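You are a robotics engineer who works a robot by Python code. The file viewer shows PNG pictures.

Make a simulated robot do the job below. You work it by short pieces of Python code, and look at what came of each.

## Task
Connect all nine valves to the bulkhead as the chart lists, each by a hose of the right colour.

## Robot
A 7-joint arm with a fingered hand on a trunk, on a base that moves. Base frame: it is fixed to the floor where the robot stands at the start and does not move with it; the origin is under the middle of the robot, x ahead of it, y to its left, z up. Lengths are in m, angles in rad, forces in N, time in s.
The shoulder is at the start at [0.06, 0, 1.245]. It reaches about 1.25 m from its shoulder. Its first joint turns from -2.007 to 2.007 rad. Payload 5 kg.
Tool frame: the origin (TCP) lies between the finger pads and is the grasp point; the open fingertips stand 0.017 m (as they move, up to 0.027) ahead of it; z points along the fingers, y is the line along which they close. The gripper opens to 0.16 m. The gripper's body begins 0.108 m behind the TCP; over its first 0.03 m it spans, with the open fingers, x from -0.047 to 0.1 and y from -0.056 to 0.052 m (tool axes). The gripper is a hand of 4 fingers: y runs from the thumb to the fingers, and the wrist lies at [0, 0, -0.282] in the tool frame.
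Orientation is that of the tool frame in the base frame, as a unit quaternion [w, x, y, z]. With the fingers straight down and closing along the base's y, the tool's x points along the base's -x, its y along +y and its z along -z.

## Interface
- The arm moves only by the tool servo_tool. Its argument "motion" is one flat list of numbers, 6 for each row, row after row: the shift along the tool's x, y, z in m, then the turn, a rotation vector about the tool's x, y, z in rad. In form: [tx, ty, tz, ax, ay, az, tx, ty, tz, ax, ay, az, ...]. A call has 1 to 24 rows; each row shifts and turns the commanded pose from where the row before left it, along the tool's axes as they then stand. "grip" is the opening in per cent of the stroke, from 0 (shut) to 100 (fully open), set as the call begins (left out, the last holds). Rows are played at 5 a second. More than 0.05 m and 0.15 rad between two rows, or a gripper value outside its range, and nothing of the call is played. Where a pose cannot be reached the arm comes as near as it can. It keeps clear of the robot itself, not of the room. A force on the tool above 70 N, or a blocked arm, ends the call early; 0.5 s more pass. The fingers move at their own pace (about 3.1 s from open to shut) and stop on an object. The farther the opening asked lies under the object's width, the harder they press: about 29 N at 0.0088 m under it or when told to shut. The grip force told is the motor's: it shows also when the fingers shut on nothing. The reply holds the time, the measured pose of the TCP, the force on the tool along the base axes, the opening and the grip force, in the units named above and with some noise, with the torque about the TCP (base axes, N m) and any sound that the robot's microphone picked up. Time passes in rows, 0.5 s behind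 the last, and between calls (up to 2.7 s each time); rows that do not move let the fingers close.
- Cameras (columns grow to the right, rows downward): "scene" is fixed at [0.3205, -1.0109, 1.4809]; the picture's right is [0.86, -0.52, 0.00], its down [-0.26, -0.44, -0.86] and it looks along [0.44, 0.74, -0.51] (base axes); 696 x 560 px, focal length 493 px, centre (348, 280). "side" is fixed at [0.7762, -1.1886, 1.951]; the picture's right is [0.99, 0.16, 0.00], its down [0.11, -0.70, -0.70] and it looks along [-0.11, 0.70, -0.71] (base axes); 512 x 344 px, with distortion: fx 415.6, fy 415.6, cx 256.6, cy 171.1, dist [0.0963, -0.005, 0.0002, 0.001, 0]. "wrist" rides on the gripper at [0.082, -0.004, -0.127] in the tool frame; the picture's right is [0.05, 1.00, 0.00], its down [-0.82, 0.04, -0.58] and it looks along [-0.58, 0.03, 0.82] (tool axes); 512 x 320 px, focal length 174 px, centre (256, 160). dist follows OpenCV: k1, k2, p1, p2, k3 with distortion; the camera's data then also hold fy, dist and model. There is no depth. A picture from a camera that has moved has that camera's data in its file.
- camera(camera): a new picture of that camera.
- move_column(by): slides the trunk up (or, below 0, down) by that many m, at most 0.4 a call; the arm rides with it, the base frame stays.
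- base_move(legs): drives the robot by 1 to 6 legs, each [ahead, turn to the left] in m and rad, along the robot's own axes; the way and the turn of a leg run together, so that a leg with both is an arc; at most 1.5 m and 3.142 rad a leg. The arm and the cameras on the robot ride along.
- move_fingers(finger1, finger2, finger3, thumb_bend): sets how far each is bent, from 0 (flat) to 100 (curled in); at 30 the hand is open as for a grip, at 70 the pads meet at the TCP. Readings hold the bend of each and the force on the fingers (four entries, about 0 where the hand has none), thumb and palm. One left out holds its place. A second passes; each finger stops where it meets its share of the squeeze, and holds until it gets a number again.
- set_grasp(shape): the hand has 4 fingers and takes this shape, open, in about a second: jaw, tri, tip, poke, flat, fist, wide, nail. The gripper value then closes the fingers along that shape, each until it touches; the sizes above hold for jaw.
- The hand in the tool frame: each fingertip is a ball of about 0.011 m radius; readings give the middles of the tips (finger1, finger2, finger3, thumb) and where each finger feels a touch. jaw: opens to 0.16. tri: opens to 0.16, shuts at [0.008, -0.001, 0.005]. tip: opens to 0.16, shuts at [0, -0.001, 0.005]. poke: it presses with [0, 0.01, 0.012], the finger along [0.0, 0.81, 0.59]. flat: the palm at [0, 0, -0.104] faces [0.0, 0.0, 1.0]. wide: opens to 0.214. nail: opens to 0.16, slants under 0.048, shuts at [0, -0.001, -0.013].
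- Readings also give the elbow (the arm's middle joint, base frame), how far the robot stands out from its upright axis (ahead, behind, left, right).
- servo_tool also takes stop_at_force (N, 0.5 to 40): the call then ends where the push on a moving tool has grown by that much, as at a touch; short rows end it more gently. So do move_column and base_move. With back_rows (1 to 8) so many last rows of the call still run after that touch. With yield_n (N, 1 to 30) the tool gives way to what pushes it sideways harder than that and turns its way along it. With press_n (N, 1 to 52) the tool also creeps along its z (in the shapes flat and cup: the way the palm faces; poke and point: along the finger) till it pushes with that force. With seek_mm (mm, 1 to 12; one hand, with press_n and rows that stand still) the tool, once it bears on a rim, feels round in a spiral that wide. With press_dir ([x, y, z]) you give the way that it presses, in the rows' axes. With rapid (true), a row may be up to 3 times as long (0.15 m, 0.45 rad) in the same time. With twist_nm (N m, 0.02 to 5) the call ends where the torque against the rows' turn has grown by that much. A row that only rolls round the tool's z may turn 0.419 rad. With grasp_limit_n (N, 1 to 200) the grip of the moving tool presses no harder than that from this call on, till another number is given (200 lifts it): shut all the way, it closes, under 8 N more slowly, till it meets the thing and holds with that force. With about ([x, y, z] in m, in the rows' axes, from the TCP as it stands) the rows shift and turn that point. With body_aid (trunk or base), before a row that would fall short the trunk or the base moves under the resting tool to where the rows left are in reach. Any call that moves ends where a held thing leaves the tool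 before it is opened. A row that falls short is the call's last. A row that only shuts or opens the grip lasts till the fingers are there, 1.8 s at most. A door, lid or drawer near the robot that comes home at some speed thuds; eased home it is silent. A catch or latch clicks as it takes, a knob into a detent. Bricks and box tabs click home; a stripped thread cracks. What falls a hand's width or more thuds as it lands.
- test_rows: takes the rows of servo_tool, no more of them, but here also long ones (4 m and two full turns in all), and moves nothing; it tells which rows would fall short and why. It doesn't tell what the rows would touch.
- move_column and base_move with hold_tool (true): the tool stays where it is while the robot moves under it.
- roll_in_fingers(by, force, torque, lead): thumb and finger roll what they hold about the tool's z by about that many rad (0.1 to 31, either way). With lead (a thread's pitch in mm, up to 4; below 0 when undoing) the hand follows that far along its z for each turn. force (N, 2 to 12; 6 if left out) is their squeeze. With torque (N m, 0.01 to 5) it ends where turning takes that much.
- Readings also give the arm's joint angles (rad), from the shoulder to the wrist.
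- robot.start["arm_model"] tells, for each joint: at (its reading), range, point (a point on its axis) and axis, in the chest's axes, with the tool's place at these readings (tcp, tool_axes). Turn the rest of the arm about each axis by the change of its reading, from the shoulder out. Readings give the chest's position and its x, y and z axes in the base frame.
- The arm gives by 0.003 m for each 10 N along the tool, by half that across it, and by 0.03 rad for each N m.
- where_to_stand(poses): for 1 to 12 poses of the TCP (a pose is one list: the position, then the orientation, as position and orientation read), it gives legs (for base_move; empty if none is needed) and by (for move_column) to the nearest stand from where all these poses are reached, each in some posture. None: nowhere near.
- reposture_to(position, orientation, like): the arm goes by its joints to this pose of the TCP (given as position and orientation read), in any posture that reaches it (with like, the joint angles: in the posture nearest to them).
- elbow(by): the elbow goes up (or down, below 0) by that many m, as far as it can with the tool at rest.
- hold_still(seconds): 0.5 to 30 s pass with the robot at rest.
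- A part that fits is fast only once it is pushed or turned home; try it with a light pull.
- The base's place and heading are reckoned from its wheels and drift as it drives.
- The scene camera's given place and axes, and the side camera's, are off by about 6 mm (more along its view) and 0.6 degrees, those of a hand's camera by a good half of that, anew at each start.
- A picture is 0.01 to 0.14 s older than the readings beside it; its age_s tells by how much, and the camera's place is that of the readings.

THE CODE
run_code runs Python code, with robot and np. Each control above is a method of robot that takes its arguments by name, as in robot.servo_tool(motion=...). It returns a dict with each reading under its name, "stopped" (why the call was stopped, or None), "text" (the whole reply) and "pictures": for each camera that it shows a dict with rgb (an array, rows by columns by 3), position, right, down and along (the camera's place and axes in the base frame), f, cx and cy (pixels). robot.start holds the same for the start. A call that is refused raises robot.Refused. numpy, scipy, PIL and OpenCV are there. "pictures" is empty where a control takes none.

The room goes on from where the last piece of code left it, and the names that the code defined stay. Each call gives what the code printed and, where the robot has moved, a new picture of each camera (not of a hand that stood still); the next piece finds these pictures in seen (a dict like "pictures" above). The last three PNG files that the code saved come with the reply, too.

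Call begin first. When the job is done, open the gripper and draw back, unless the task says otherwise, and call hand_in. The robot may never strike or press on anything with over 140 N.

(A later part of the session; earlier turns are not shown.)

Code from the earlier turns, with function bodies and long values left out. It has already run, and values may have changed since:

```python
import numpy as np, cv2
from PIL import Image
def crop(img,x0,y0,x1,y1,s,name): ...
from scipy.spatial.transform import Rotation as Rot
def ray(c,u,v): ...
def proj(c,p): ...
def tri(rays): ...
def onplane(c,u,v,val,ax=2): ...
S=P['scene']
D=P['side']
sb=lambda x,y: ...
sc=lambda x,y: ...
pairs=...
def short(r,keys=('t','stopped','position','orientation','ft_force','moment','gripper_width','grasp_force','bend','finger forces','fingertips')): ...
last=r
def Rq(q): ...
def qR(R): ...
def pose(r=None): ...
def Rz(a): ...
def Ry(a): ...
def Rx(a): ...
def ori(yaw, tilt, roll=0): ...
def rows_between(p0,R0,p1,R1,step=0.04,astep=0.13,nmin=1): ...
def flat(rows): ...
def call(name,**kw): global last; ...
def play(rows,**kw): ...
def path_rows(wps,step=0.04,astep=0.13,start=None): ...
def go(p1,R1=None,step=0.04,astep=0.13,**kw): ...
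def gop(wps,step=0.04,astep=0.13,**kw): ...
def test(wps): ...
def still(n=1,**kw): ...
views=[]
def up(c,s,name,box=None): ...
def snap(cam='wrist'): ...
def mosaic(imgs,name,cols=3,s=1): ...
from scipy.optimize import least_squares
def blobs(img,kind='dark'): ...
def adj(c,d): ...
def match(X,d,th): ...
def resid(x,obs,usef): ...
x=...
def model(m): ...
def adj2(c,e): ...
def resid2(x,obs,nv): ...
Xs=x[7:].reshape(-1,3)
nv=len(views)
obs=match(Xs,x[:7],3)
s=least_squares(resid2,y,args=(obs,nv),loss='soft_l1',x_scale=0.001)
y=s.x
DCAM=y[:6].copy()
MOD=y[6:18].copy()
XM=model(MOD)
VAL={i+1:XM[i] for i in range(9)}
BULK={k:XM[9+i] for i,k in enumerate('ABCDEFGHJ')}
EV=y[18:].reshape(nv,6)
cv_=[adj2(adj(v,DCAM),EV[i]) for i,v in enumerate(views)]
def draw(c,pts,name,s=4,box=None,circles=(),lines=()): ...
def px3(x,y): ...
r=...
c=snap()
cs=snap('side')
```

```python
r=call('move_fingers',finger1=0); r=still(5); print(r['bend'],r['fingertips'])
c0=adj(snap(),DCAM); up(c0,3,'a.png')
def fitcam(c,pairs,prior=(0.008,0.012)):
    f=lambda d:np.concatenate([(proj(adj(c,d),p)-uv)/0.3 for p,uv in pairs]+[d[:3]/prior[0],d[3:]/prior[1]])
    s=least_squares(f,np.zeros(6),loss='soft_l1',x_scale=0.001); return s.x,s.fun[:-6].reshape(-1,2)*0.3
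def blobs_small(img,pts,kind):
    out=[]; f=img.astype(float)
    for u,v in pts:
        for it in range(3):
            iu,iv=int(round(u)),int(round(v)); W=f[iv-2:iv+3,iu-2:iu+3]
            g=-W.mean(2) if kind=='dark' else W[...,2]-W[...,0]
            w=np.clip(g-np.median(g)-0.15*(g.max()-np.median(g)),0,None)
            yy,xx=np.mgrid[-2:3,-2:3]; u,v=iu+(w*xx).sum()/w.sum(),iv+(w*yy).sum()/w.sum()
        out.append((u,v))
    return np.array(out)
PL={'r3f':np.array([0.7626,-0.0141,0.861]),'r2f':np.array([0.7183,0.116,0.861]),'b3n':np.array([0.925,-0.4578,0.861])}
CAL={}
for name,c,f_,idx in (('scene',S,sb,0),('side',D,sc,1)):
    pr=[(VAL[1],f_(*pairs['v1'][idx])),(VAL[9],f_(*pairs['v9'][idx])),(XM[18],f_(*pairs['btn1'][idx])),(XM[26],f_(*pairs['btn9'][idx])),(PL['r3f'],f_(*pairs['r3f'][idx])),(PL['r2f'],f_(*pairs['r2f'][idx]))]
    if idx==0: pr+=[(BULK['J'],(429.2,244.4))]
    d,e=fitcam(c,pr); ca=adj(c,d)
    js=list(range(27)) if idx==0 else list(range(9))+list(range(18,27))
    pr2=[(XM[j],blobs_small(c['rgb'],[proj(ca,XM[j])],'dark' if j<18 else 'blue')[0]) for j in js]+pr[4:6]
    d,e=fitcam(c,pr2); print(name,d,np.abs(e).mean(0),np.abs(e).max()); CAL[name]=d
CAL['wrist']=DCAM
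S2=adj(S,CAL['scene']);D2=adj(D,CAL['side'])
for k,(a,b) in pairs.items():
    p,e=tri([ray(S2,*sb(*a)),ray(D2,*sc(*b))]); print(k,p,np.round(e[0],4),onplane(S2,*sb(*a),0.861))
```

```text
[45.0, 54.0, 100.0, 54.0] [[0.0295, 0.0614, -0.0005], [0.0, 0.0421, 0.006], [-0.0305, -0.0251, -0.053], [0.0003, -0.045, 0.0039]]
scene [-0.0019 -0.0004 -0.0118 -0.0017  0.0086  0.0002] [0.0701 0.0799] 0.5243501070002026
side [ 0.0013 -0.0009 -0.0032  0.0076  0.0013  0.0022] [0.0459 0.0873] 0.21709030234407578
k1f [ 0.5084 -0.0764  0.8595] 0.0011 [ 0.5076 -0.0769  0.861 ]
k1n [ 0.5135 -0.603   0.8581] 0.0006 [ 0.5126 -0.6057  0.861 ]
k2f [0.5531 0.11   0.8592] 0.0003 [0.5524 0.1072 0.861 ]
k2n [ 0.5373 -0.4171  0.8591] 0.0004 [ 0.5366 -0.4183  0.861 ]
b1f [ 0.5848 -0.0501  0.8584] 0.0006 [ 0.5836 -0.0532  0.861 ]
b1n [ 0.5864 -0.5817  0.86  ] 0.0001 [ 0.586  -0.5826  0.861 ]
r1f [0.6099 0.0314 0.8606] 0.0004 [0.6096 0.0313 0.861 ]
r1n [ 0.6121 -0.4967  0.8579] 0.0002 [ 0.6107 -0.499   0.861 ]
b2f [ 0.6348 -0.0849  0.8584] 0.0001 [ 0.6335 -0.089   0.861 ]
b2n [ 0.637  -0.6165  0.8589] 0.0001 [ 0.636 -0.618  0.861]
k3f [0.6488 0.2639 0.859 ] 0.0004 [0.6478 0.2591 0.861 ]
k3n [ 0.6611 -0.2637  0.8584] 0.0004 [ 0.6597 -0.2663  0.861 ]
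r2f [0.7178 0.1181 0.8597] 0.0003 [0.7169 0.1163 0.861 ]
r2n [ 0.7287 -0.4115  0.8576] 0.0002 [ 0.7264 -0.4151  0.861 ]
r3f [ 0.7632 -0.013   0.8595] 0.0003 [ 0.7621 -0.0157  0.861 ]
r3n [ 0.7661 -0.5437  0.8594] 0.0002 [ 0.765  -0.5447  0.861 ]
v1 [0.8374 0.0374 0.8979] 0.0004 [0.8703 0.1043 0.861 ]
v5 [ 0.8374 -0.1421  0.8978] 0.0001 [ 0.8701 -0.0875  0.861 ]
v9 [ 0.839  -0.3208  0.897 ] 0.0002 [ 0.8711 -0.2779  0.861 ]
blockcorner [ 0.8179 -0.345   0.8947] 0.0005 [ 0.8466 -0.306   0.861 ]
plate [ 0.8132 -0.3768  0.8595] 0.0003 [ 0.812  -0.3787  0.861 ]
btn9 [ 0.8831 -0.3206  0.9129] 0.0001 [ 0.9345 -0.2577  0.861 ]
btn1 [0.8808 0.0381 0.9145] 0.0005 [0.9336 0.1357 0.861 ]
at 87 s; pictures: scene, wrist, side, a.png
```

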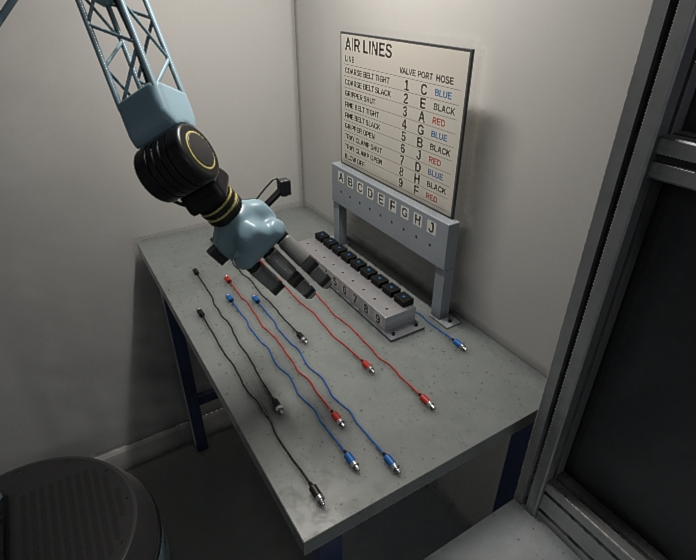

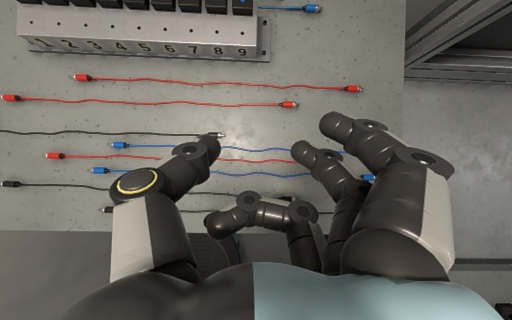

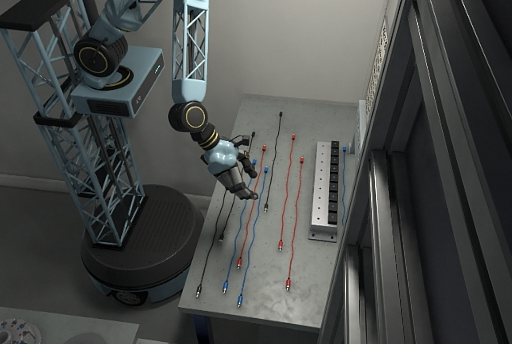

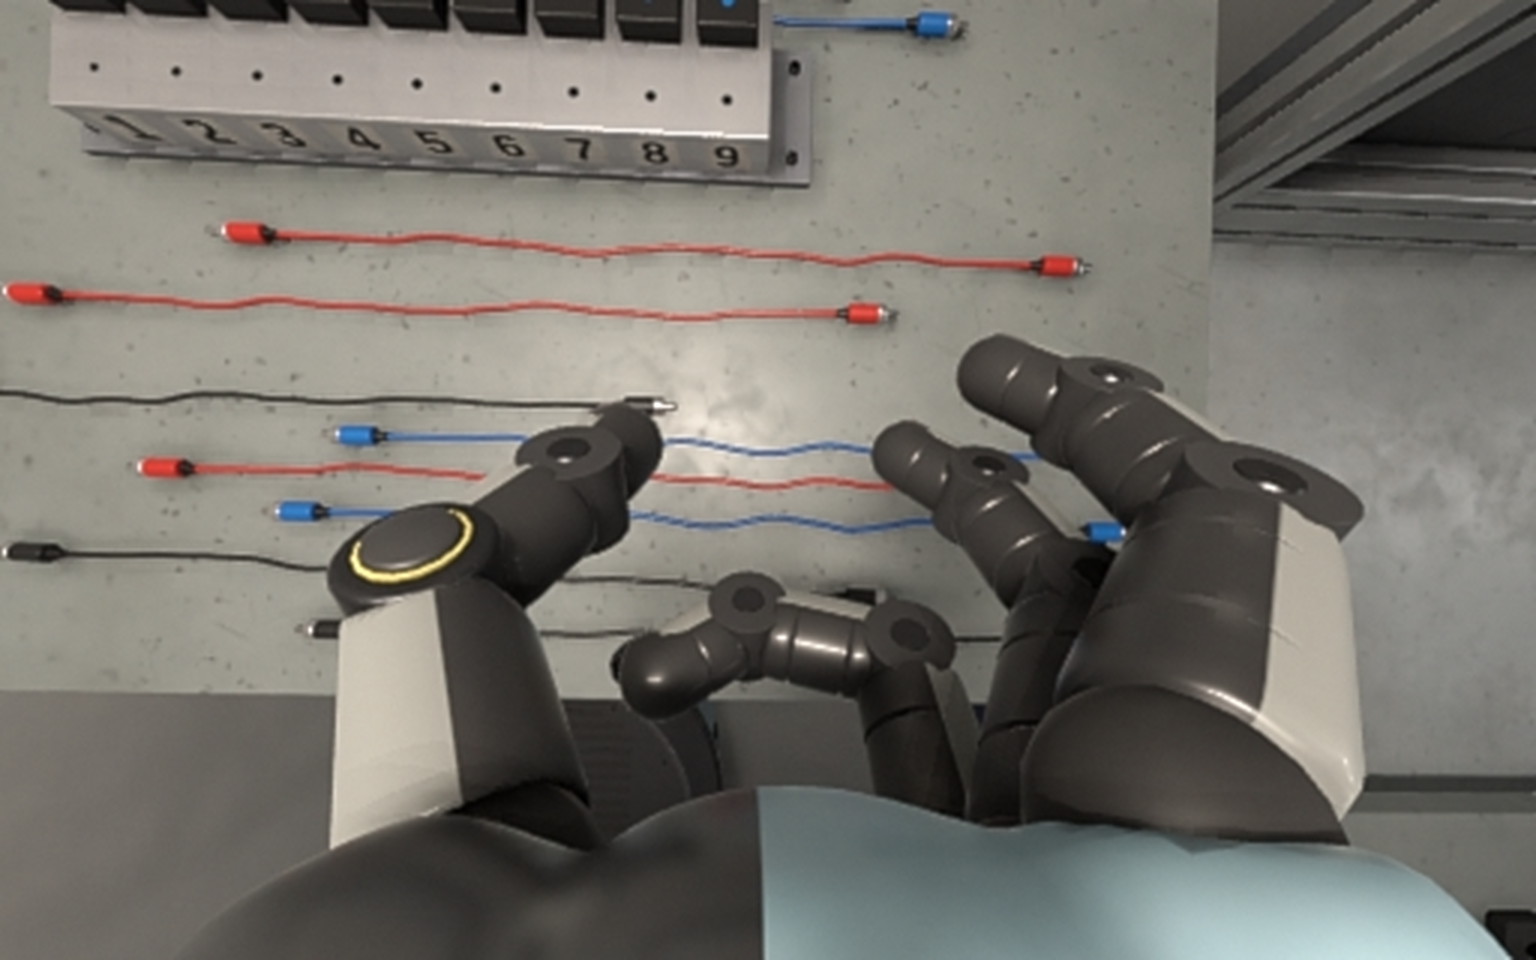

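```python
ZT=0.853
print('back near corner',onplane(cv_[2],*px3(1430,225),ZT),onplane(cv_[1],*px3(1255,213),ZT))
print('back far corner',onplane(cv_[3],*px3(248,180),ZT),onplane(cv_[2],*px3(50,155),ZT))
print('front near',onplane(S2,303,543,ZT),'front far',onplane(S2,137,241,ZT))
print('block corners',[onplane(cv_[9],*px3(*a),0.897) for a in [(247,351),(1220,389)]])
print('coil',[onplane(cv_[9],*px3(*a),0.913) for a in [(708,157),(797,162),(708,225),(796,229)]])
print('foot',[onplane(cv_[9],*px3(*a),0.857) for a in [(220,108),(347,113),(1146,158),(1259,162)]])
print('bulk corners',[onplane(cv_[5],*px3(*a),0.9416,0) for a in [(120,28),(1346,100),(312,277),(1167,317)]])
print('chart corners', onplane(S2,340.5,31.5,0.955,0),onplane(S2,470,49,0.955,0),onplane(S2,452,218,0.955,0))
print('frame foot', tri([ray(S2,518,503),ray(c0,406,80)]), tri([ray(cv_[0],*px3(1100,220)),ray(c0,*px3(1216,228))]))
print('b3f',onplane(cv_[3],*px3(655,277),0.8595),onplane(D2,*sc(785,264),0.8595))
r=still(8); print(r['bend'],r['fingertips'])
```

```text
back near corner [ 1.0111 -0.6634  0.853 ] [ 1.0125 -0.6624  0.853 ]
back far corner [0.9926 0.3801 0.853 ] [0.9949 0.3801 0.853 ]
front near [ 0.4642 -0.6638  0.853 ] front far [0.4637 0.3815 0.853 ]
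block corners [array([0.8157, 0.0626, 0.897 ]), array([ 0.8178, -0.3467,  0.897 ])]
coil [array([ 0.8958, -0.1235,  0.913 ]), array([ 0.8958, -0.1583,  0.913 ]), array([ 0.8693, -0.1245,  0.913 ]), array([ 0.8696, -0.1589,  0.913 ])]
foot [array([0.9402, 0.1173, 0.857 ]), array([0.9414, 0.0576, 0.857 ]), array([ 0.9425, -0.34  ,  0.857 ]), array([ 0.9439, -0.3994,  0.857 ])]
bulk corners [array([0.9416, 0.0868, 1.0847]), array([ 0.9416, -0.3683,  1.0855]), array([0.9416, 0.0856, 0.9842]), array([ 0.9416, -0.3675,  0.9845])]
chart corners [0.955  0.0608 1.3953] [ 0.955  -0.3589  1.3965] [ 0.955  -0.3649  1.0954]
frame foot (array([ 0.8239, -0.7368,  0.7677]), [0.009571750126013514, 0.009571750126013549]) (array([ 0.8004, -0.6678,  0.8458]), [0.00355378714618232, 0.00355378714618232])
b3f [0.9243 0.0794 0.8595] [0.9229 0.0785 0.8595]
[19.0, 54.0, 100.0, 54.0] [[0.0305, 0.1061, -0.0031], [0.0, 0.0421, 0.006], [-0.0305, -0.0251, -0.053], [0.0003, -0.045, 0.0039]]
at 90 s; pictures: scene, wrist, side
```

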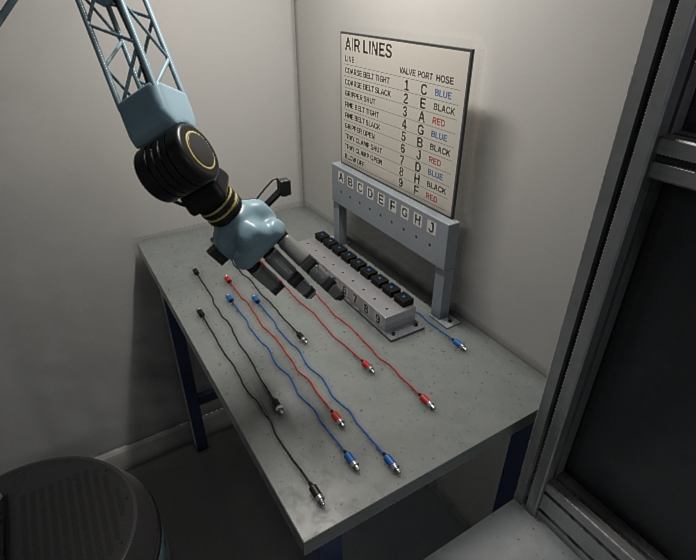

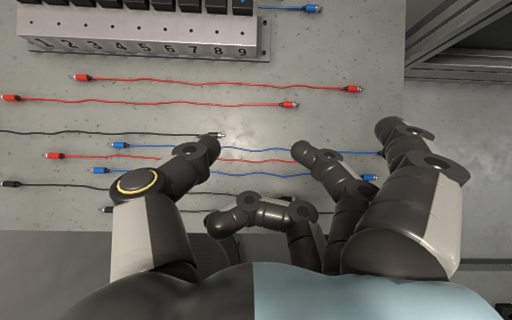

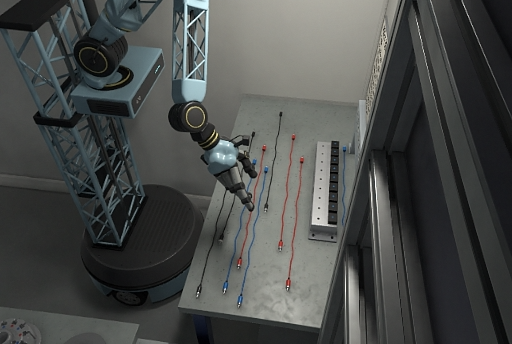

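```python
def vline(obs):
    A=[];b=[]
    for c,uv in obs:
        o,d=ray(c,*uv); n=np.array([-d[1],d[0]]);n/=np.linalg.norm(n);A.append(n);b.append(n@o[:2])
    return np.linalg.lstsq(np.array(A),np.array(b),rcond=None)[0]
print('post edge',vline([(S2,(518,503)),(S2,(658,0)),(D2,(320,330)),(D2,(403,0))]), vline([(S2,(518,503)),(S2,(658,0)),(cv_[0],px3(1100,200)),(cv_[0],px3(1190,0))]))
def toolcam(c):
    t=dict(c); t['position']=c['Rt'].T@(c['position']-c['tcp'])
    for k in ('right','down','along'): t[k]=c['Rt'].T@c[k]
    return t
TC=toolcam(c0); print({k:TC[k] for k in ('position','right','down','along')})
for n,uv,xx in [('f2 dip',(990,465),0.012),('f2 pip',(1095,570),0.013),('th dip',(570,452),0.012),('th pip',(412,540),0.014),('f3 dip',(746,600),-0.018),('f3 pip',(908,632),-0.017),('f1 dip45',(1110,375),0.042),('f1 pip45',(1268,470),0.043),('f1 dip100',(757,388),0.042),('f1 pip100',(980,417),0.043),('f3 dip top',(746,573),-0.018),('f3 pip top',(908,598),-0.018),('f2 dip out',(1028,465),0.012),('thpip out',(328,570),0.01)]:
    print(n,onplane(TC,*px3(*uv),xx,0))
```

```text
post edge [ 0.8607 -0.7075] [ 0.8688 -0.7005]
{'position': array([ 0.0858, -0.0066, -0.133 ]), 'right': array([ 0.0491,  0.9988, -0.0055]), 'down': array([-0.8152,  0.0369, -0.578 ]), 'along': array([-0.5771,  0.0329,  0.816 ])}
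f2 dip [ 0.012   0.0566 -0.0175]
f2 pip [ 0.013   0.0638 -0.0572]
th dip [ 0.012  -0.0536 -0.019 ]
th pip [ 0.014  -0.0727 -0.056 ]
f3 dip [-0.018  -0.007  -0.0402]
f3 pip [-0.017   0.0332 -0.0499]
f1 dip45 [ 0.042   0.0717 -0.0257]
f1 pip45 [ 0.043   0.0758 -0.0644]
f1 dip100 [ 0.042  -0.0063 -0.04  ]
f1 pip100 [ 0.043   0.0339 -0.0502]
f3 dip top [-0.018  -0.0073 -0.0305]
f3 pip top [-0.018   0.0361 -0.0378]
f2 dip out [ 0.012   0.0672 -0.0168]
thpip out [ 0.01   -0.0872 -0.0608]
at 90 s; pictures: none, as the robot has not moved
```

```python
def snapc(cam='wrist'): return adj(snap(cam),CAL[cam])
def st(r=None,tag=''):
    r=r or last
    print(tag,'p',r['position'],'F',r.get('mean force',r['ft_force']),'M',r['moment'],'bend',r['bend'],'ff',r['finger forces'],'elbow',r['elbow'],'J',r['joint angles'],'stop',r['stopped'])
def fine(p,R,n=2,tol=0.0004):
    # settle at a pose by correcting the commanded pose with the measured error
    for i in range(n):
        p0,R0=pose(); dp=R0.T@(np.array(p)-p0); rv=Rot.from_matrix(R0.T@R).as_rotvec()
        if np.linalg.norm(dp)<tol and np.linalg.norm(rv)<0.004: break
        play(rows_between(p0,R0,np.array(p),R,0.02,0.1)+[[0]*6])
    return last
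r=call('move_fingers',finger1=0,finger2=60,thumb_bend=60)
R=ori(-90,45); PIN=np.array([0,-0.0005,0.005])
tgt=np.array([0.766,-0.5437,0.864])
r=go(tgt-R@PIN+[0,0,0.05],R); st(); r=fine(tgt-R@PIN+[0,0,0.05],R); st(); print(r['fingertips'])
c=snapc(); draw(c,[[0.766,-0.5437,0.8595]],'a.png',8,(170,80,350,200))
```

```text
p [0.7656, -0.5382, 0.9188] F [0.1, 0.3, -0.2] M [0.03, 0.02, -0.03] bend [0.0, 60.0, 100.0, 60.0] ff [0.1, 0.2, 0.0, 0.0, 0.0, 0.0] elbow [0.5225, -0.0913, 1.4182] J [0.148, 1.136, -0.492, 1.388, 2.47, -0.494, 0.264] stop None
 p [0.7668, -0.5394, 0.9187] F [-0.7, -0.6, 0.1] M [-0.02, -0.01, 0.02] bend [0.0, 60.0, 100.0, 60.0] ff [0.1, 0.0, 0.0, 0.0, 0.0, 0.1] elbow [0.521, -0.089, 1.4194] J [0.15, 1.138, -0.492, 1.388, 2.468, -0.489, 0.264] stop None
[[0.0307, 0.126, -0.0164], [0.0002, 0.0312, 0.0063], [-0.0305, -0.0251, -0.053], [0.0005, -0.0335, 0.0043]]
at 95 s; pictures: scene, wrist, side, a.png
```

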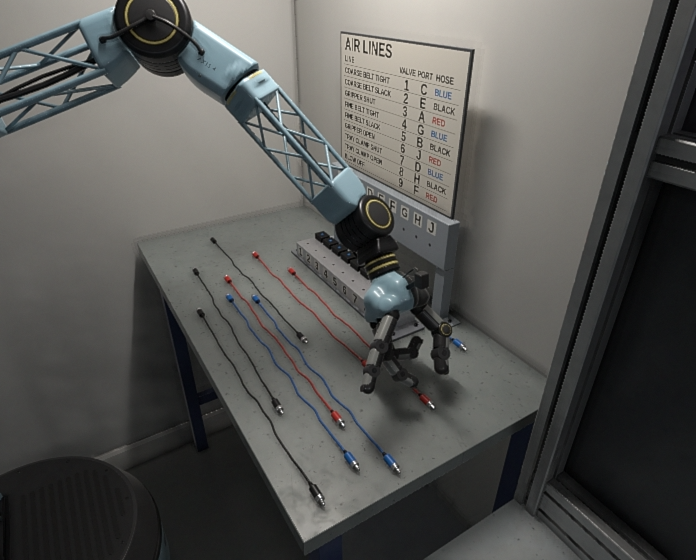

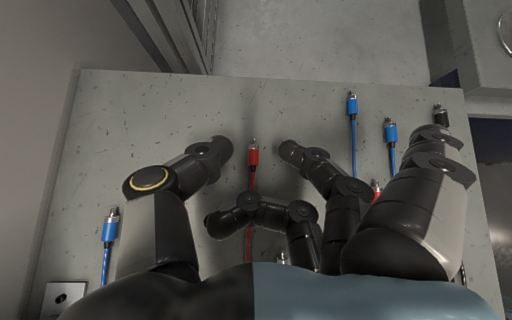

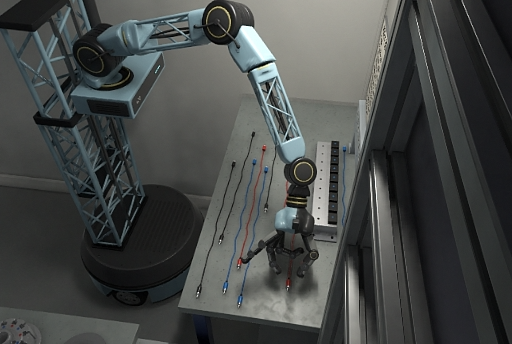

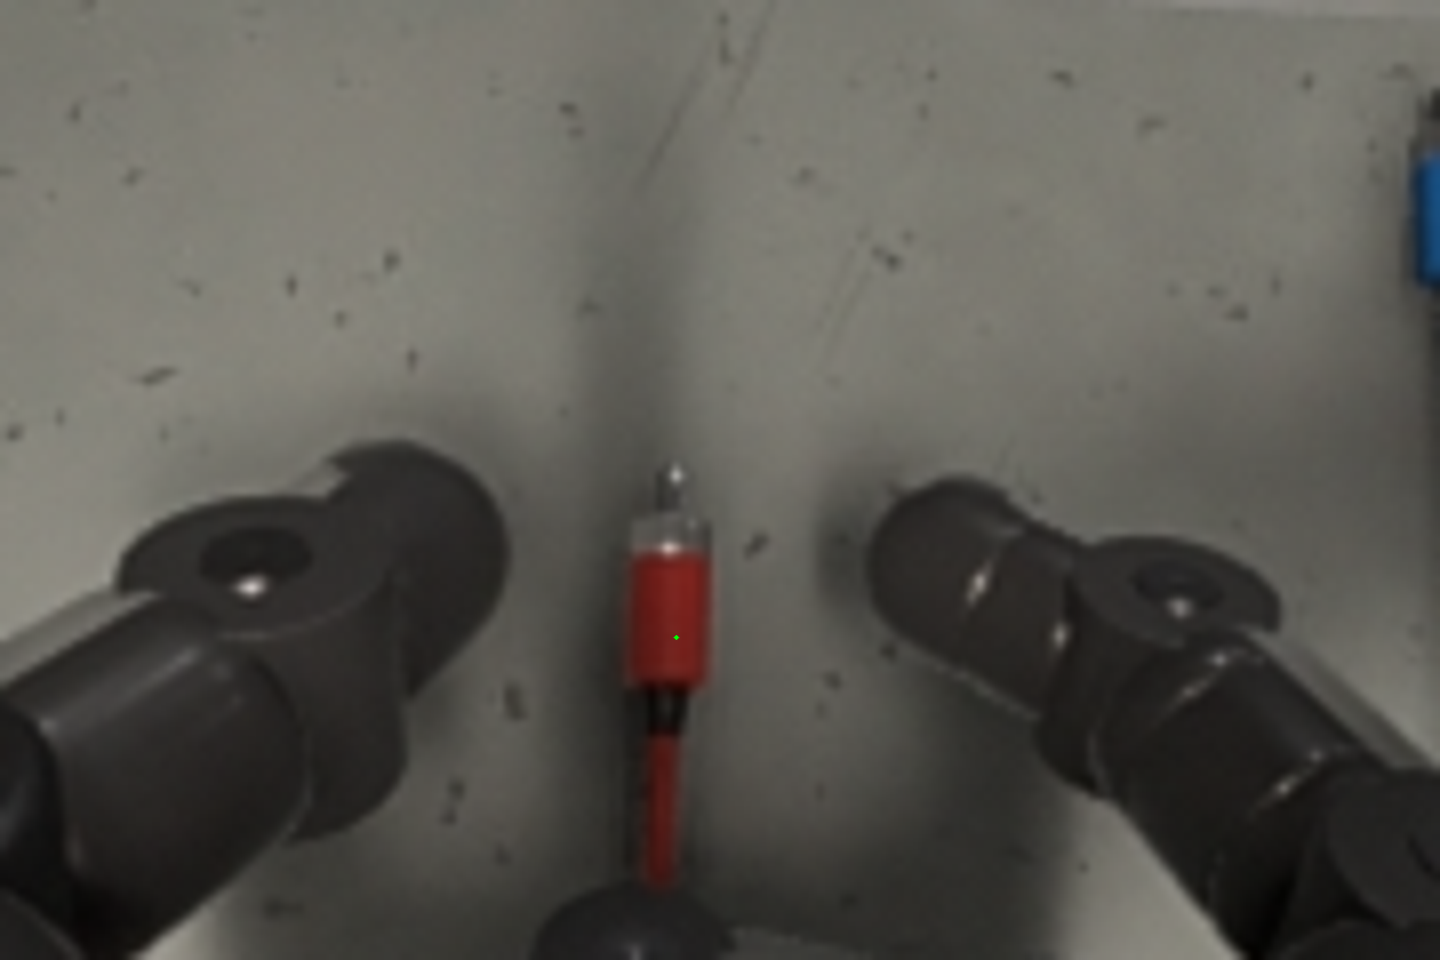

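```python
ZP=0.8595
def projN(c,Pts):
    d=Pts-c['position']; z=d@c['along']; x=d@c['right']/z; y=d@c['down']/z
    if 'dist' in c:
        k1,k2,p1,p2,k3=c['dist']; r2=x*x+y*y; s=1+k1*r2+k2*r2*r2
        x,y=x*s+2*p1*x*y+p2*(r2+2*x*x), y*s+p1*(r2+2*y*y)+2*p2*x*y
    return np.stack([c['cx']+c['f']*x,c['cy']+c.get('fy',c['f'])*y],-1)
def rect(c,o,ex,ey,nx,ny,res):
    # image of the plane through o; columns along ex, rows along ey
    a=(np.arange(nx)-(nx-1)/2)*res; b=(np.arange(ny)-(ny-1)/2)*res
    Pts=np.array(o)+a[None,:,None]*np.array(ex)+b[:,None,None]*np.array(ey)
    uv=projN(c,Pts).astype(np.float32)
    return cv2.remap(c['rgb'],uv[...,0],uv[...,1],cv2.INTER_CUBIC),Pts
def colness(im,col):
    f=im.astype(float)+4
    if col=='r': return np.clip(((f[...,0]-f[...,1])/(f[...,0]+f[...,1])-0.06)/0.42,0,1)
    if col=='b': return np.clip(((f[...,2]-f[...,0])/(f[...,2]+f[...,0])+0.02)/0.5,0,1)
    g=f.mean(-1); bg=np.percentile(g,70); return np.clip((0.78*bg-g)/(0.4*bg),0,1)
PARTS=[(-0.036,-0.018,0.0023),(-0.018,-0.010,0.0034),(-0.010,0.010,0.0065),(0.010,0.016,0.0063),(0.016,0.026,0.003)]
def render(c,p,n,U,V,parts=PARTS):
    # index of the plug part hit by the ray of each (sub)pixel, -1 for none
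    d=c['along']+((U-c['cx'])/c['f'])[...,None]*c['right']+((V-c['cy'])/c['f'])[...,None]*c['down']
    o=c['position']-p; da=d@n; oa=o@n; dp=d-da[...,None]*n; op=o-oa*n
    A=(dp*dp).sum(-1); B=dp@op; best=np.full(U.shape,9.); idx=np.full(U.shape,-1)
    da=np.where(np.abs(da)<1e-9,1e-9,da)
    for i,(s0,s1,rad) in enumerate(parts):
        q=B*B-A*(op@op-rad*rad); ok=q>0; sq=np.sqrt(np.clip(q,0,None))
        t0=(-B-sq)/A; t1=(-B+sq)/A; u0=(s0-oa)/da; u1=(s1-oa)/da
        lo=np.maximum(t0,np.minimum(u0,u1)); hi=np.minimum(t1,np.maximum(u0,u1))
        h=ok&(lo<hi)&(lo<best); best[h]=lo[h]; idx[h]=i
    return idx
def outline(p,n,c,parts=PARTS):
    v=p-c['position']; a=np.cross(n,v); a/=np.linalg.norm(a); b=np.cross(n,a); L=[]
    for s0,s1,rad in parts[1:]:
        L+=[[p+s0*n+rad*a,p+s1*n+rad*a],[p+s0*n-rad*a,p+s1*n-rad*a]]
        for s_ in (s0,s1): L.append([p+s_*n+rad*(np.cos(t)*a+np.sin(t)*b) for t in np.linspace(0,6.283,24)])
    return L
from scipy.optimize import minimize
def fitplug(c,col,mk,x0,steps,half=24,hosew=0.5,prior=None):
    p,n=mk(np.array(x0,float)); u=projN(c,p-0.004*n); iu,iv=int(u[0]),int(u[1]); ss=3
    x0_,x1_,y0_,y1_=max(iu-half,0),min(iu+half,c['rgb'].shape[1]),max(iv-half,0),min(iv+half,c['rgb'].shape[0])
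    obs=colness(c['rgb'][y0_:y1_,x0_:x1_],col)
    U,V=np.meshgrid(x0_+(np.arange((x1_-x0_)*ss)+.5)/ss-.5,y0_+(np.arange((y1_-y0_)*ss)+.5)/ss-.5)
    val=np.array([hosew,1 if col=='k' else 0,1,0.15 if col=='k' else 0,0.15 if col=='k' else 0,0])
    def cost(z):
        p,n=mk(np.array(x0)+z*steps); m=val[render(c,p,n,U,V)].astype(np.float32)
        m=cv2.GaussianBlur(cv2.resize(m,(x1_-x0_,y1_-y0_),interpolation=cv2.INTER_AREA),(0,0),0.6)
        return ((m-obs)**2).sum()-(obs**2).sum()+(0 if prior is None else prior(np.array(x0)+z*steps))
    k=len(x0); z=np.zeros(k)
    for sc_ in (1.5,0.5):
        s=minimize(cost,z,method='Nelder-Mead',options=dict(initial_simplex=np.vstack([z,z+sc_*np.eye(k)]),xatol=0.02,fatol=0.02,maxfev=250)); z=s.x
    return np.array(x0)+z*steps,s.fun
def dirv(a): return np.array([np.cos(np.radians(a)),np.sin(np.radians(a)),0])
def findplug(c,col,p,a,z=ZP,show='a.png'):
    mk=lambda x:(np.array([x[0],x[1],z]),dirv(x[2]))
    x,f=fitplug(c,col,mk,[p[0],p[1],a],np.array([.002,.002,6]))
    p,n=mk(x)
    if show:
        u=projN(c,p).astype(int); draw(c,[p],show,8,(max(u[0]-60,0),max(u[1]-45,0),min(u[0]+60,512),min(u[1]+45,320)),lines=outline(p,n,c))
    return p,x[2],f
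import time; t0=time.time()
pp,aa,f=findplug(c,'r',[0.766,-0.5437],-90); print(pp,aa,f,time.time()-t0)
r=call('move_fingers',finger2=63,thumb_bend=63.7)
R=ori(aa,45); T=np.array([pp[0],pp[1],ZT+0.011])-0.001*dirv(aa)-R@PIN
print('T',T)
go(T+[0,0,0.008],R); still(1); st(); 
p0,R0=pose(); print(p0-T)
```

```text
[ 0.7674 -0.5454  0.8595] -90.54206696098949 -173.26259035353957 0.9575150012969971
T [ 0.7669 -0.5409  0.8675]
 p [0.7648, -0.5399, 0.8743] F [-0.2, -0.2, -0.38] M [0.0, -0.02, -0.02] bend [0.0, 63.0, 100.0, 63.0] ff [0.0, 0.0, 0.0, 0.1, 0.0, 0.1] elbow [0.5312, -0.0974, 1.3876] J [0.161, 1.206, -0.482, 1.346, 2.459, -0.487, 0.302] stop None
[-0.0021  0.001   0.0068]
at 97 s; pictures: scene, wrist, side, a.png
```

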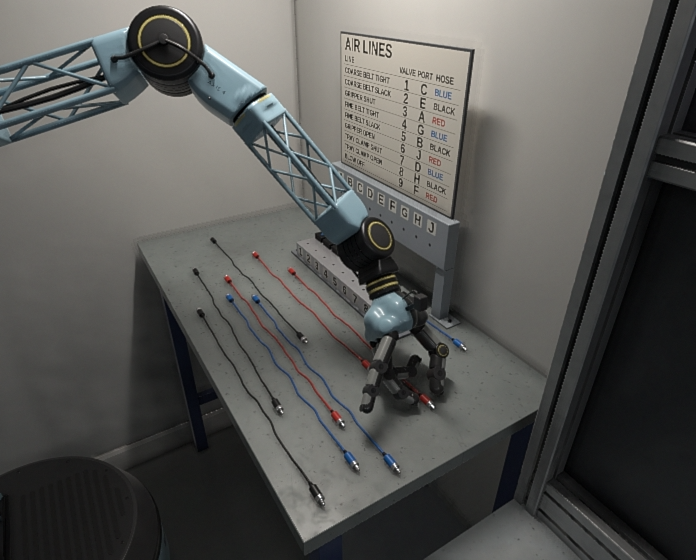

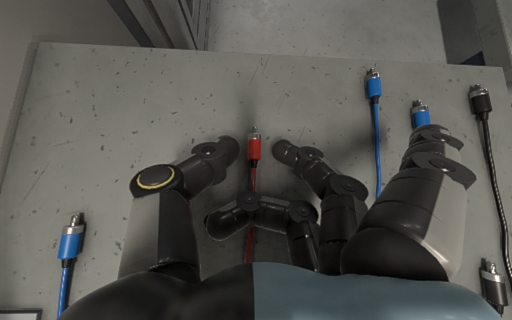

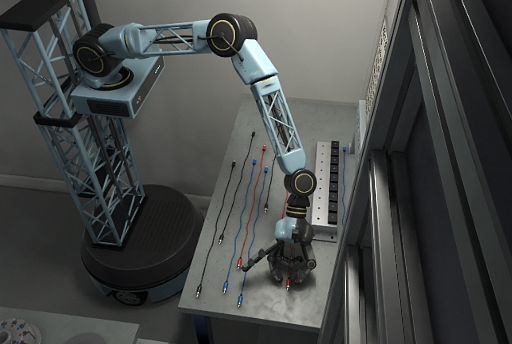

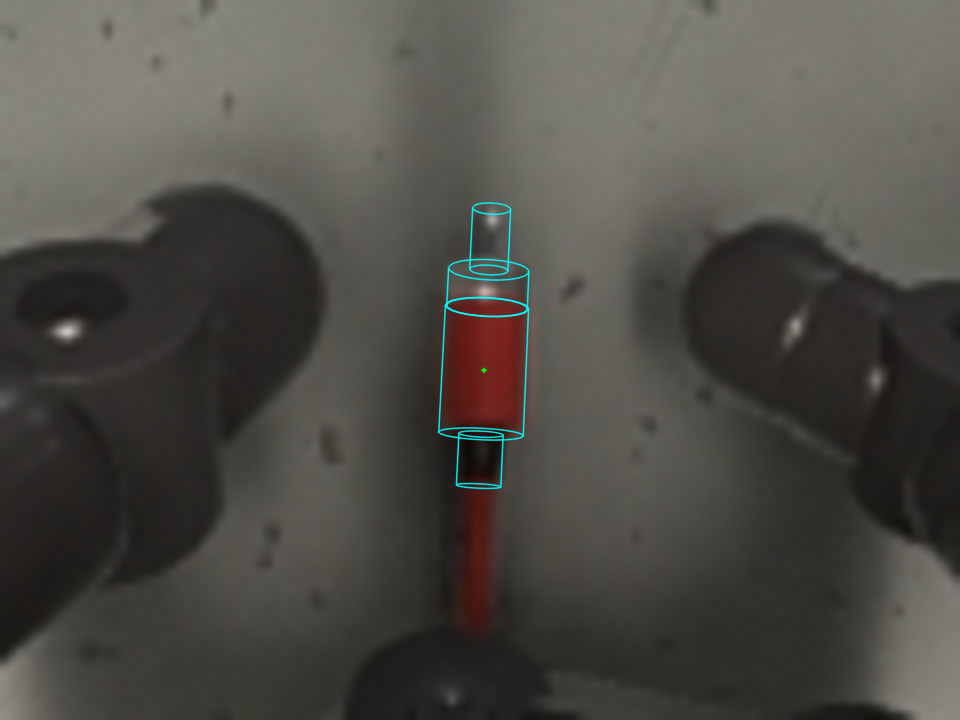

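```python
def shift(d,n=1,rest=1,**kw):
    p0,R0=pose(); v=R0.T@np.array(d,float)/n
    return play([list(v)+[0,0,0]]*n+[[0]*6]*rest,**kw)
G=T+[0,0,0.008]
for i in range(4):
    p0,R0=pose(); e=G-p0; shift(e); p1,R1=pose(); print('asked',e,'got',p1-p0,'rot err',Rot.from_matrix(R@R1.T).as_rotvec())
c=snapc(); print(findplug(c,'r',pp,aa)); print(last['fingertips'])
```

```text
asked [ 0.0021 -0.001   0.0012] got [ 0.0021 -0.0014  0.0014] rot err [-0.0031 -0.0075 -0.0018]
asked [ 0.      0.0004 -0.0002] got [ 0.0001 -0.0001 -0.0003] rot err [-0.0031 -0.0075 -0.0018]
asked [-0.0001  0.0005  0.0001] got [ 0.0004  0.0024 -0.0007] rot err [-0.0031 -0.0075 -0.0018]
asked [-0.0005 -0.0019  0.0008] got [ 0.0001 -0.0035  0.0015] rot err [-0.0031 -0.0075 -0.0018]
(array([ 0.7671, -0.5458,  0.8595]), np.float64(-90.13831945513873), np.float64(-248.83844831927414))
[[0.0307, 0.126, -0.0164], [0.0001, 0.0248, 0.0063], [-0.0305, -0.0251, -0.053], [0.0003, -0.0265, 0.0036]]
at 100 s; pictures: scene, wrist, side, a.png
```

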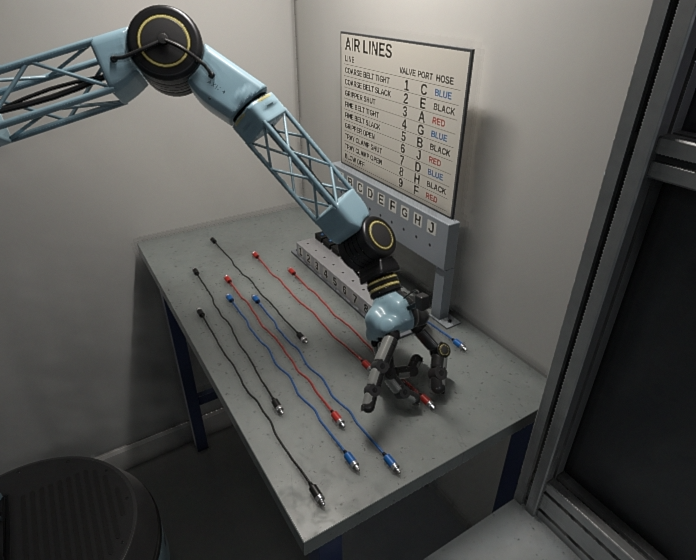

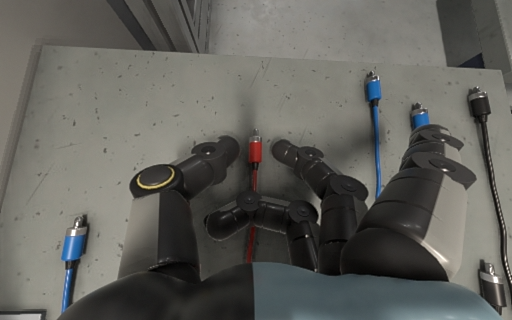

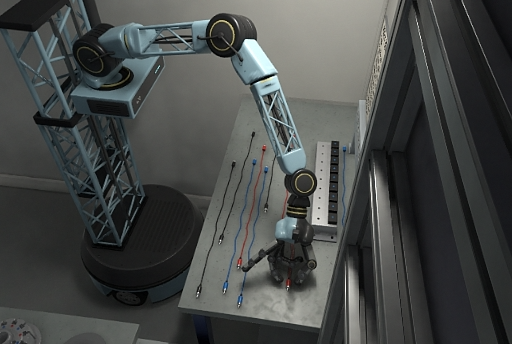

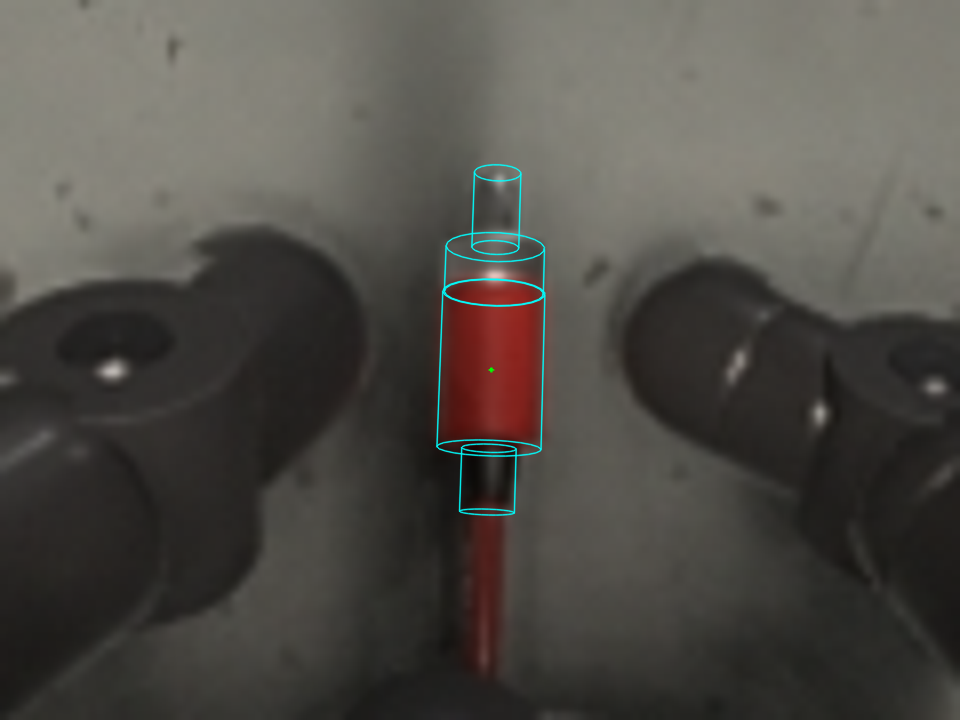

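```python
p0,R0=pose(); e=T-p0; e[2]-=0.004
r=shift(e,n=6,rest=0,stop_at_force=2.5); print(r['text'])
r=still(3); st()
```

```text
STOPPED stopped in row 5: the force on the tool changed by as much as was asked; the commanded pose now lies on the row's line, as far along as the tool got
t: 101.3
position: [0.7677, -0.5425, 0.8703]
orientation: [-0.273, -0.653, 0.655, -0.267]
ft_force: [0.0, 1.1, 1.8]
moment: [-0.01, -0.07, 0.03]
gripper_width: 0.1423
grasp_force: 1.0
shape: fingers
bend: [0.0, 63.0, 100.0, 63.0]
finger forces: [0.0, 0.0, 0.0, 0.0, 1.5, 0.0]
fingertips: [[0.0307, 0.126, -0.0164], [0.0001, 0.0248, 0.0063], [-0.0305, -0.0251, -0.053], [0.0003, -0.0265, 0.0036]]
touch: [-, -, -, [-0.0083, -0.0298, 0.019]]
joint angles: [0.168, 1.216, -0.476, 1.335, 2.452, -0.487, 0.307]
elbow: [0.53, -0.1009, 1.3818]
joints allow a turn about the tool's z of: [2.967, -3.491]
trunk travel left (down, up): [-0.599, 0.391]
robot x, y, heading: [-0.0006, -0.0038, -0.002]
stands out: [0.848, 0.31, 0.35, 0.569]
chest position: [-0.0004, -0.0005, 1.244]
chest axes: [[1.0, 0.0, -0.0001], [0.0, 1.0, 0.0], [0.0001, 0.0, 1.0]]
stopped in row 5: the force on the tool changed by as much as was asked; the commanded pose now lies on the row's line, as far along as the tool got
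 p [0.7677, -0.5425, 0.8704] F [-0.07, 0.04, 1.21] M [0.03, -0.03, 0.02] bend [0.0, 63.0, 100.0, 63.0] ff [0.0, 0.0, 0.1, 0.0, 0.8, 0.0] elbow [0.53, -0.1009, 1.3818] J [0.168, 1.216, -0.476, 1.335, 2.452, -0.487, 0.307] stop None
at 102 s; pictures: scene, wrist, side
```

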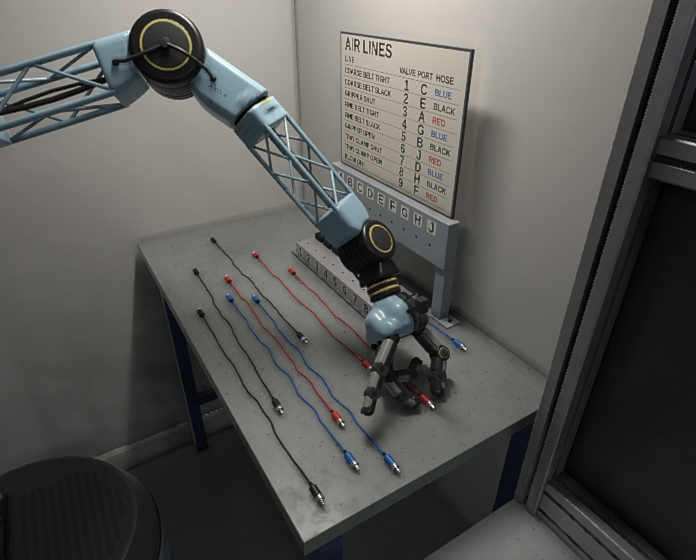

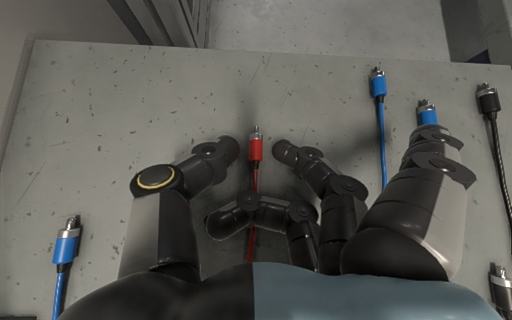

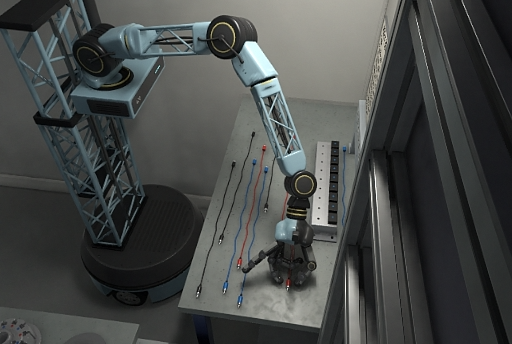

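```python
r=call('move_fingers',finger2=72,thumb_bend=72); print(r['text'])
r=still(5); print(r['text'])
c=snapc(); print(findplug(c,'r',pp,aa))
```

```text
t: 103.2
position: [0.7661, -0.542, 0.8695]
orientation: [-0.273, -0.652, 0.655, -0.266]
ft_force: [-0.6, 0.1, 2.9]
mean force: [-0.07, 0.22, 1.22]
moment: [-0.01, -0.02, 0.02]
gripper_width: 0.1299
grasp_force: 6.8
shape: fingers
bend: [0.0, 70.0, 100.0, 70.0]
finger forces: [0.1, 7.4, 0.0, 0.0, 6.8, 0.1]
fingertips: [[0.0307, 0.126, -0.0164], [0.0001, 0.0113, 0.0051], [-0.0305, -0.0251, -0.053], [0.0006, -0.0136, 0.0055]]
touch: [-, [-0.004, 0.0044, 0.0094], -, [-0.0034, -0.0058, 0.0085]]
joint angles: [0.168, 1.215, -0.476, 1.335, 2.452, -0.489, 0.307]
elbow: [0.53, -0.1009, 1.3818]
trunk travel left (down, up): [-0.599, 0.391]
robot x, y, heading: [-0.0006, -0.0038, -0.002]
stands out: [0.839, 0.31, 0.35, 0.569]
chest position: [-0.0005, -0.0004, 1.2441]
chest axes: [[1.0, 0.0, 0.0], [0.0, 1.0, -0.0001], [0.0, 0.0001, 1.0]]
t: 104.5
position: [0.7668, -0.5425, 0.8709]
orientation: [-0.273, -0.652, 0.655, -0.266]
ft_force: [-0.5, -0.4, 5.1]
mean force: [-0.32, -0.14, 4.44]
moment: [0.0, 0.0, -0.03]
gripper_width: 0.13
grasp_force: 7.0
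shape: fingers
bend: [0.0, 72.0, 100.0, 36.0]
finger forces: [0.0, 7.3, 0.0, 0.0, 6.8, 0.0]
fingertips: [[0.0307, 0.126, -0.0164], [0.0003, 0.0068, 0.0031], [-0.0305, -0.0251, -0.053], [0.0006, -0.0136, 0.0055]]
touch: [-, [-0.0054, 0.0009, 0.0118], -, [-0.0034, -0.0081, 0.0122]]
joint angles: [0.168, 1.215, -0.476, 1.335, 2.452, -0.489, 0.307]
elbow: [0.5299, -0.0973, 1.3836]
joints allow a turn about the tool's z of: [2.967, -3.491]
trunk travel left (down, up): [-0.599, 0.391]
robot x, y, heading: [-0.0006, -0.0038, -0.002]
stands out: [0.834, 0.31, 0.35, 0.569]
chest position: [-0.0006, -0.0004, 1.244]
chest axes: [[1.0, 0.0, 0.0001], [0.0, 1.0, -0.0001], [-0.0001, 0.0001, 1.0]]
(array([ 0.7697, -0.5452,  0.8595]), np.float64(-91.02996190648997), np.float64(150.5470389164347))
at 105 s; pictures: scene, wrist, side, a.png
```

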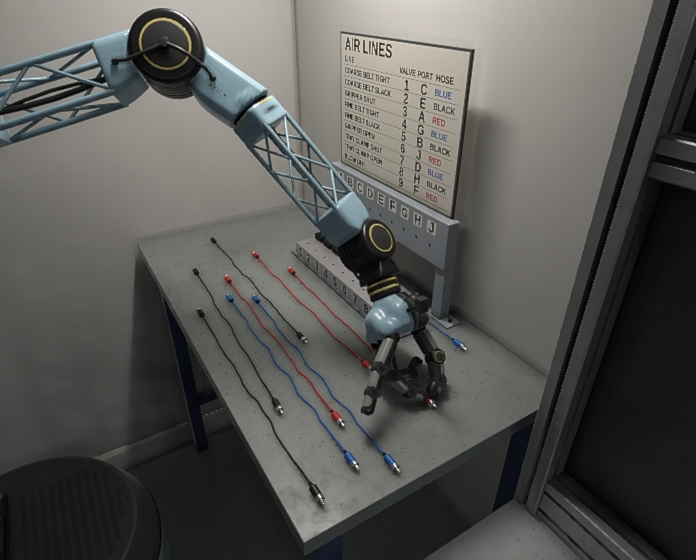

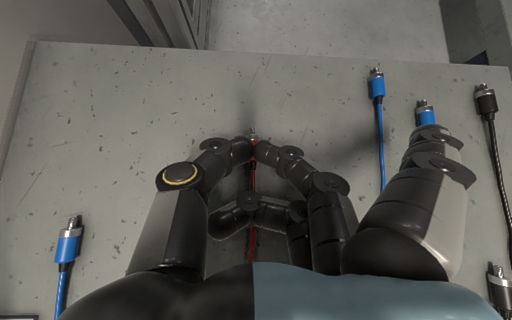

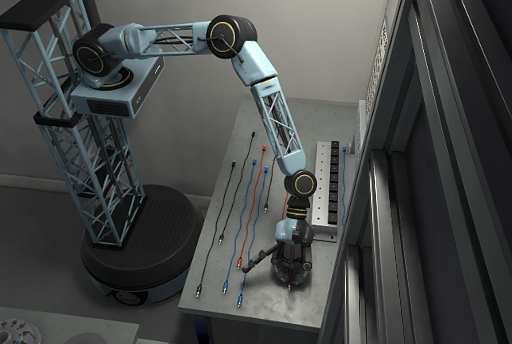

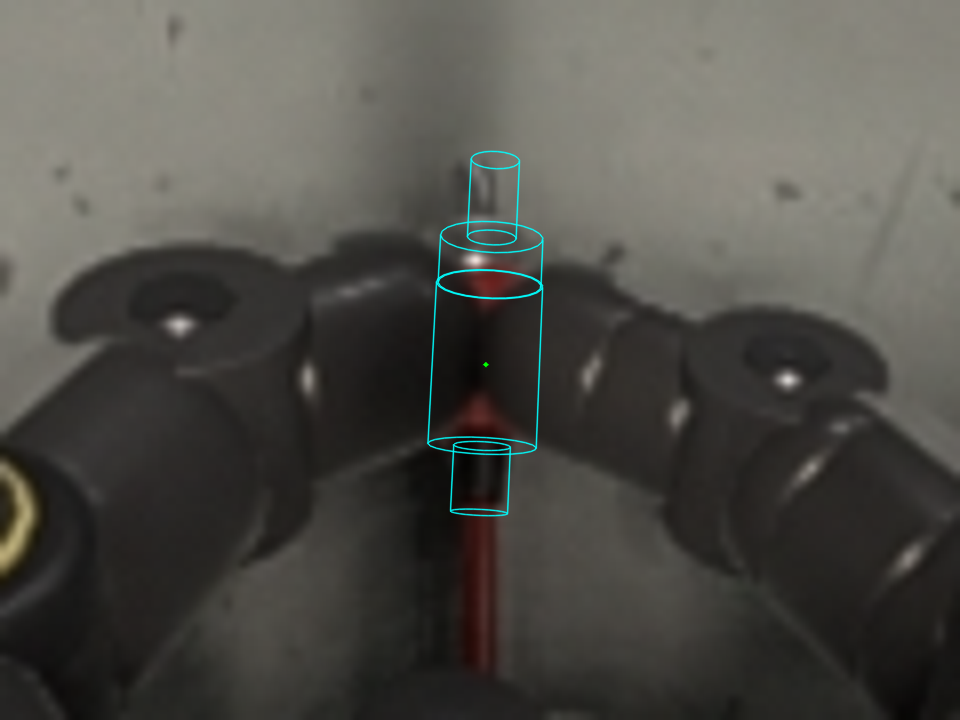

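```python
r=call('move_fingers',finger2=60,thumb_bend=60); still(3); print(last['fingertips'])
r=shift([0,0,0.08],n=4)
r=call('set_grasp',shape='nail'); r=still(15,grip=15); r=still(10); print(r['bend'],r['fingertips'],r['gripper_width'])
c=snapc(); cn=c
draw(c,[],'a.png',8,(170,90,350,210),circles=[(c['tcp']+c['Rt']@np.array(t),0.011) for t in c['tips']])
r=call('move_fingers',finger3=100); r=still(20); print(r['bend'],r['fingertips'],r['shape'])
c=snapc()
draw(c,[],'b.png',6,(130,90,390,260),circles=[(c['tcp']+c['Rt']@np.array(t),0.011) for t in c['tips']])
b=r['bend']
r=call('move_fingers',finger2=b[1]+2); r=still(5); print(r['bend'],r['fingertips'],r['shape'])
r=call('move_fingers',thumb_bend=b[3]+2); r=still(5); print(r['bend'],r['fingertips'],r['shape'])
```

```text
[[0.0307, 0.126, -0.0164], [0.0002, 0.0275, 0.006], [-0.0305, -0.0251, -0.053], [-0.0005, -0.03, 0.0046]]
[3.0, 69.0, 5.0, 55.0] [[0.0306, 0.1218, -0.0117], [-0.0005, 0.0222, -0.0116], [-0.03, 0.119, -0.0103], [0.0007, -0.0251, -0.0141]] 0.0234
[3.0, 69.0, 95.0, 50.0] [[0.0306, 0.1218, -0.0117], [-0.0005, 0.0222, -0.0116], [-0.0298, -0.0273, -0.0404], [0.0007, -0.0251, -0.0141]] fingers
[2.0, 71.0, 100.0, 50.0] [[0.0302, 0.1219, -0.013], [-0.0006, 0.0077, 0.0058], [-0.0299, -0.0251, -0.0534], [0.0001, -0.0253, -0.0134]] fingers
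[2.0, 71.0, 100.0, 52.0] [[0.031, 0.1232, -0.0131], [-0.0006, 0.0077, 0.0058], [-0.0299, -0.0251, -0.0534], [0.0003, -0.0487, 0.0044]] fingers
at 128 s; pictures: scene, wrist, side, a.png, b.png
```

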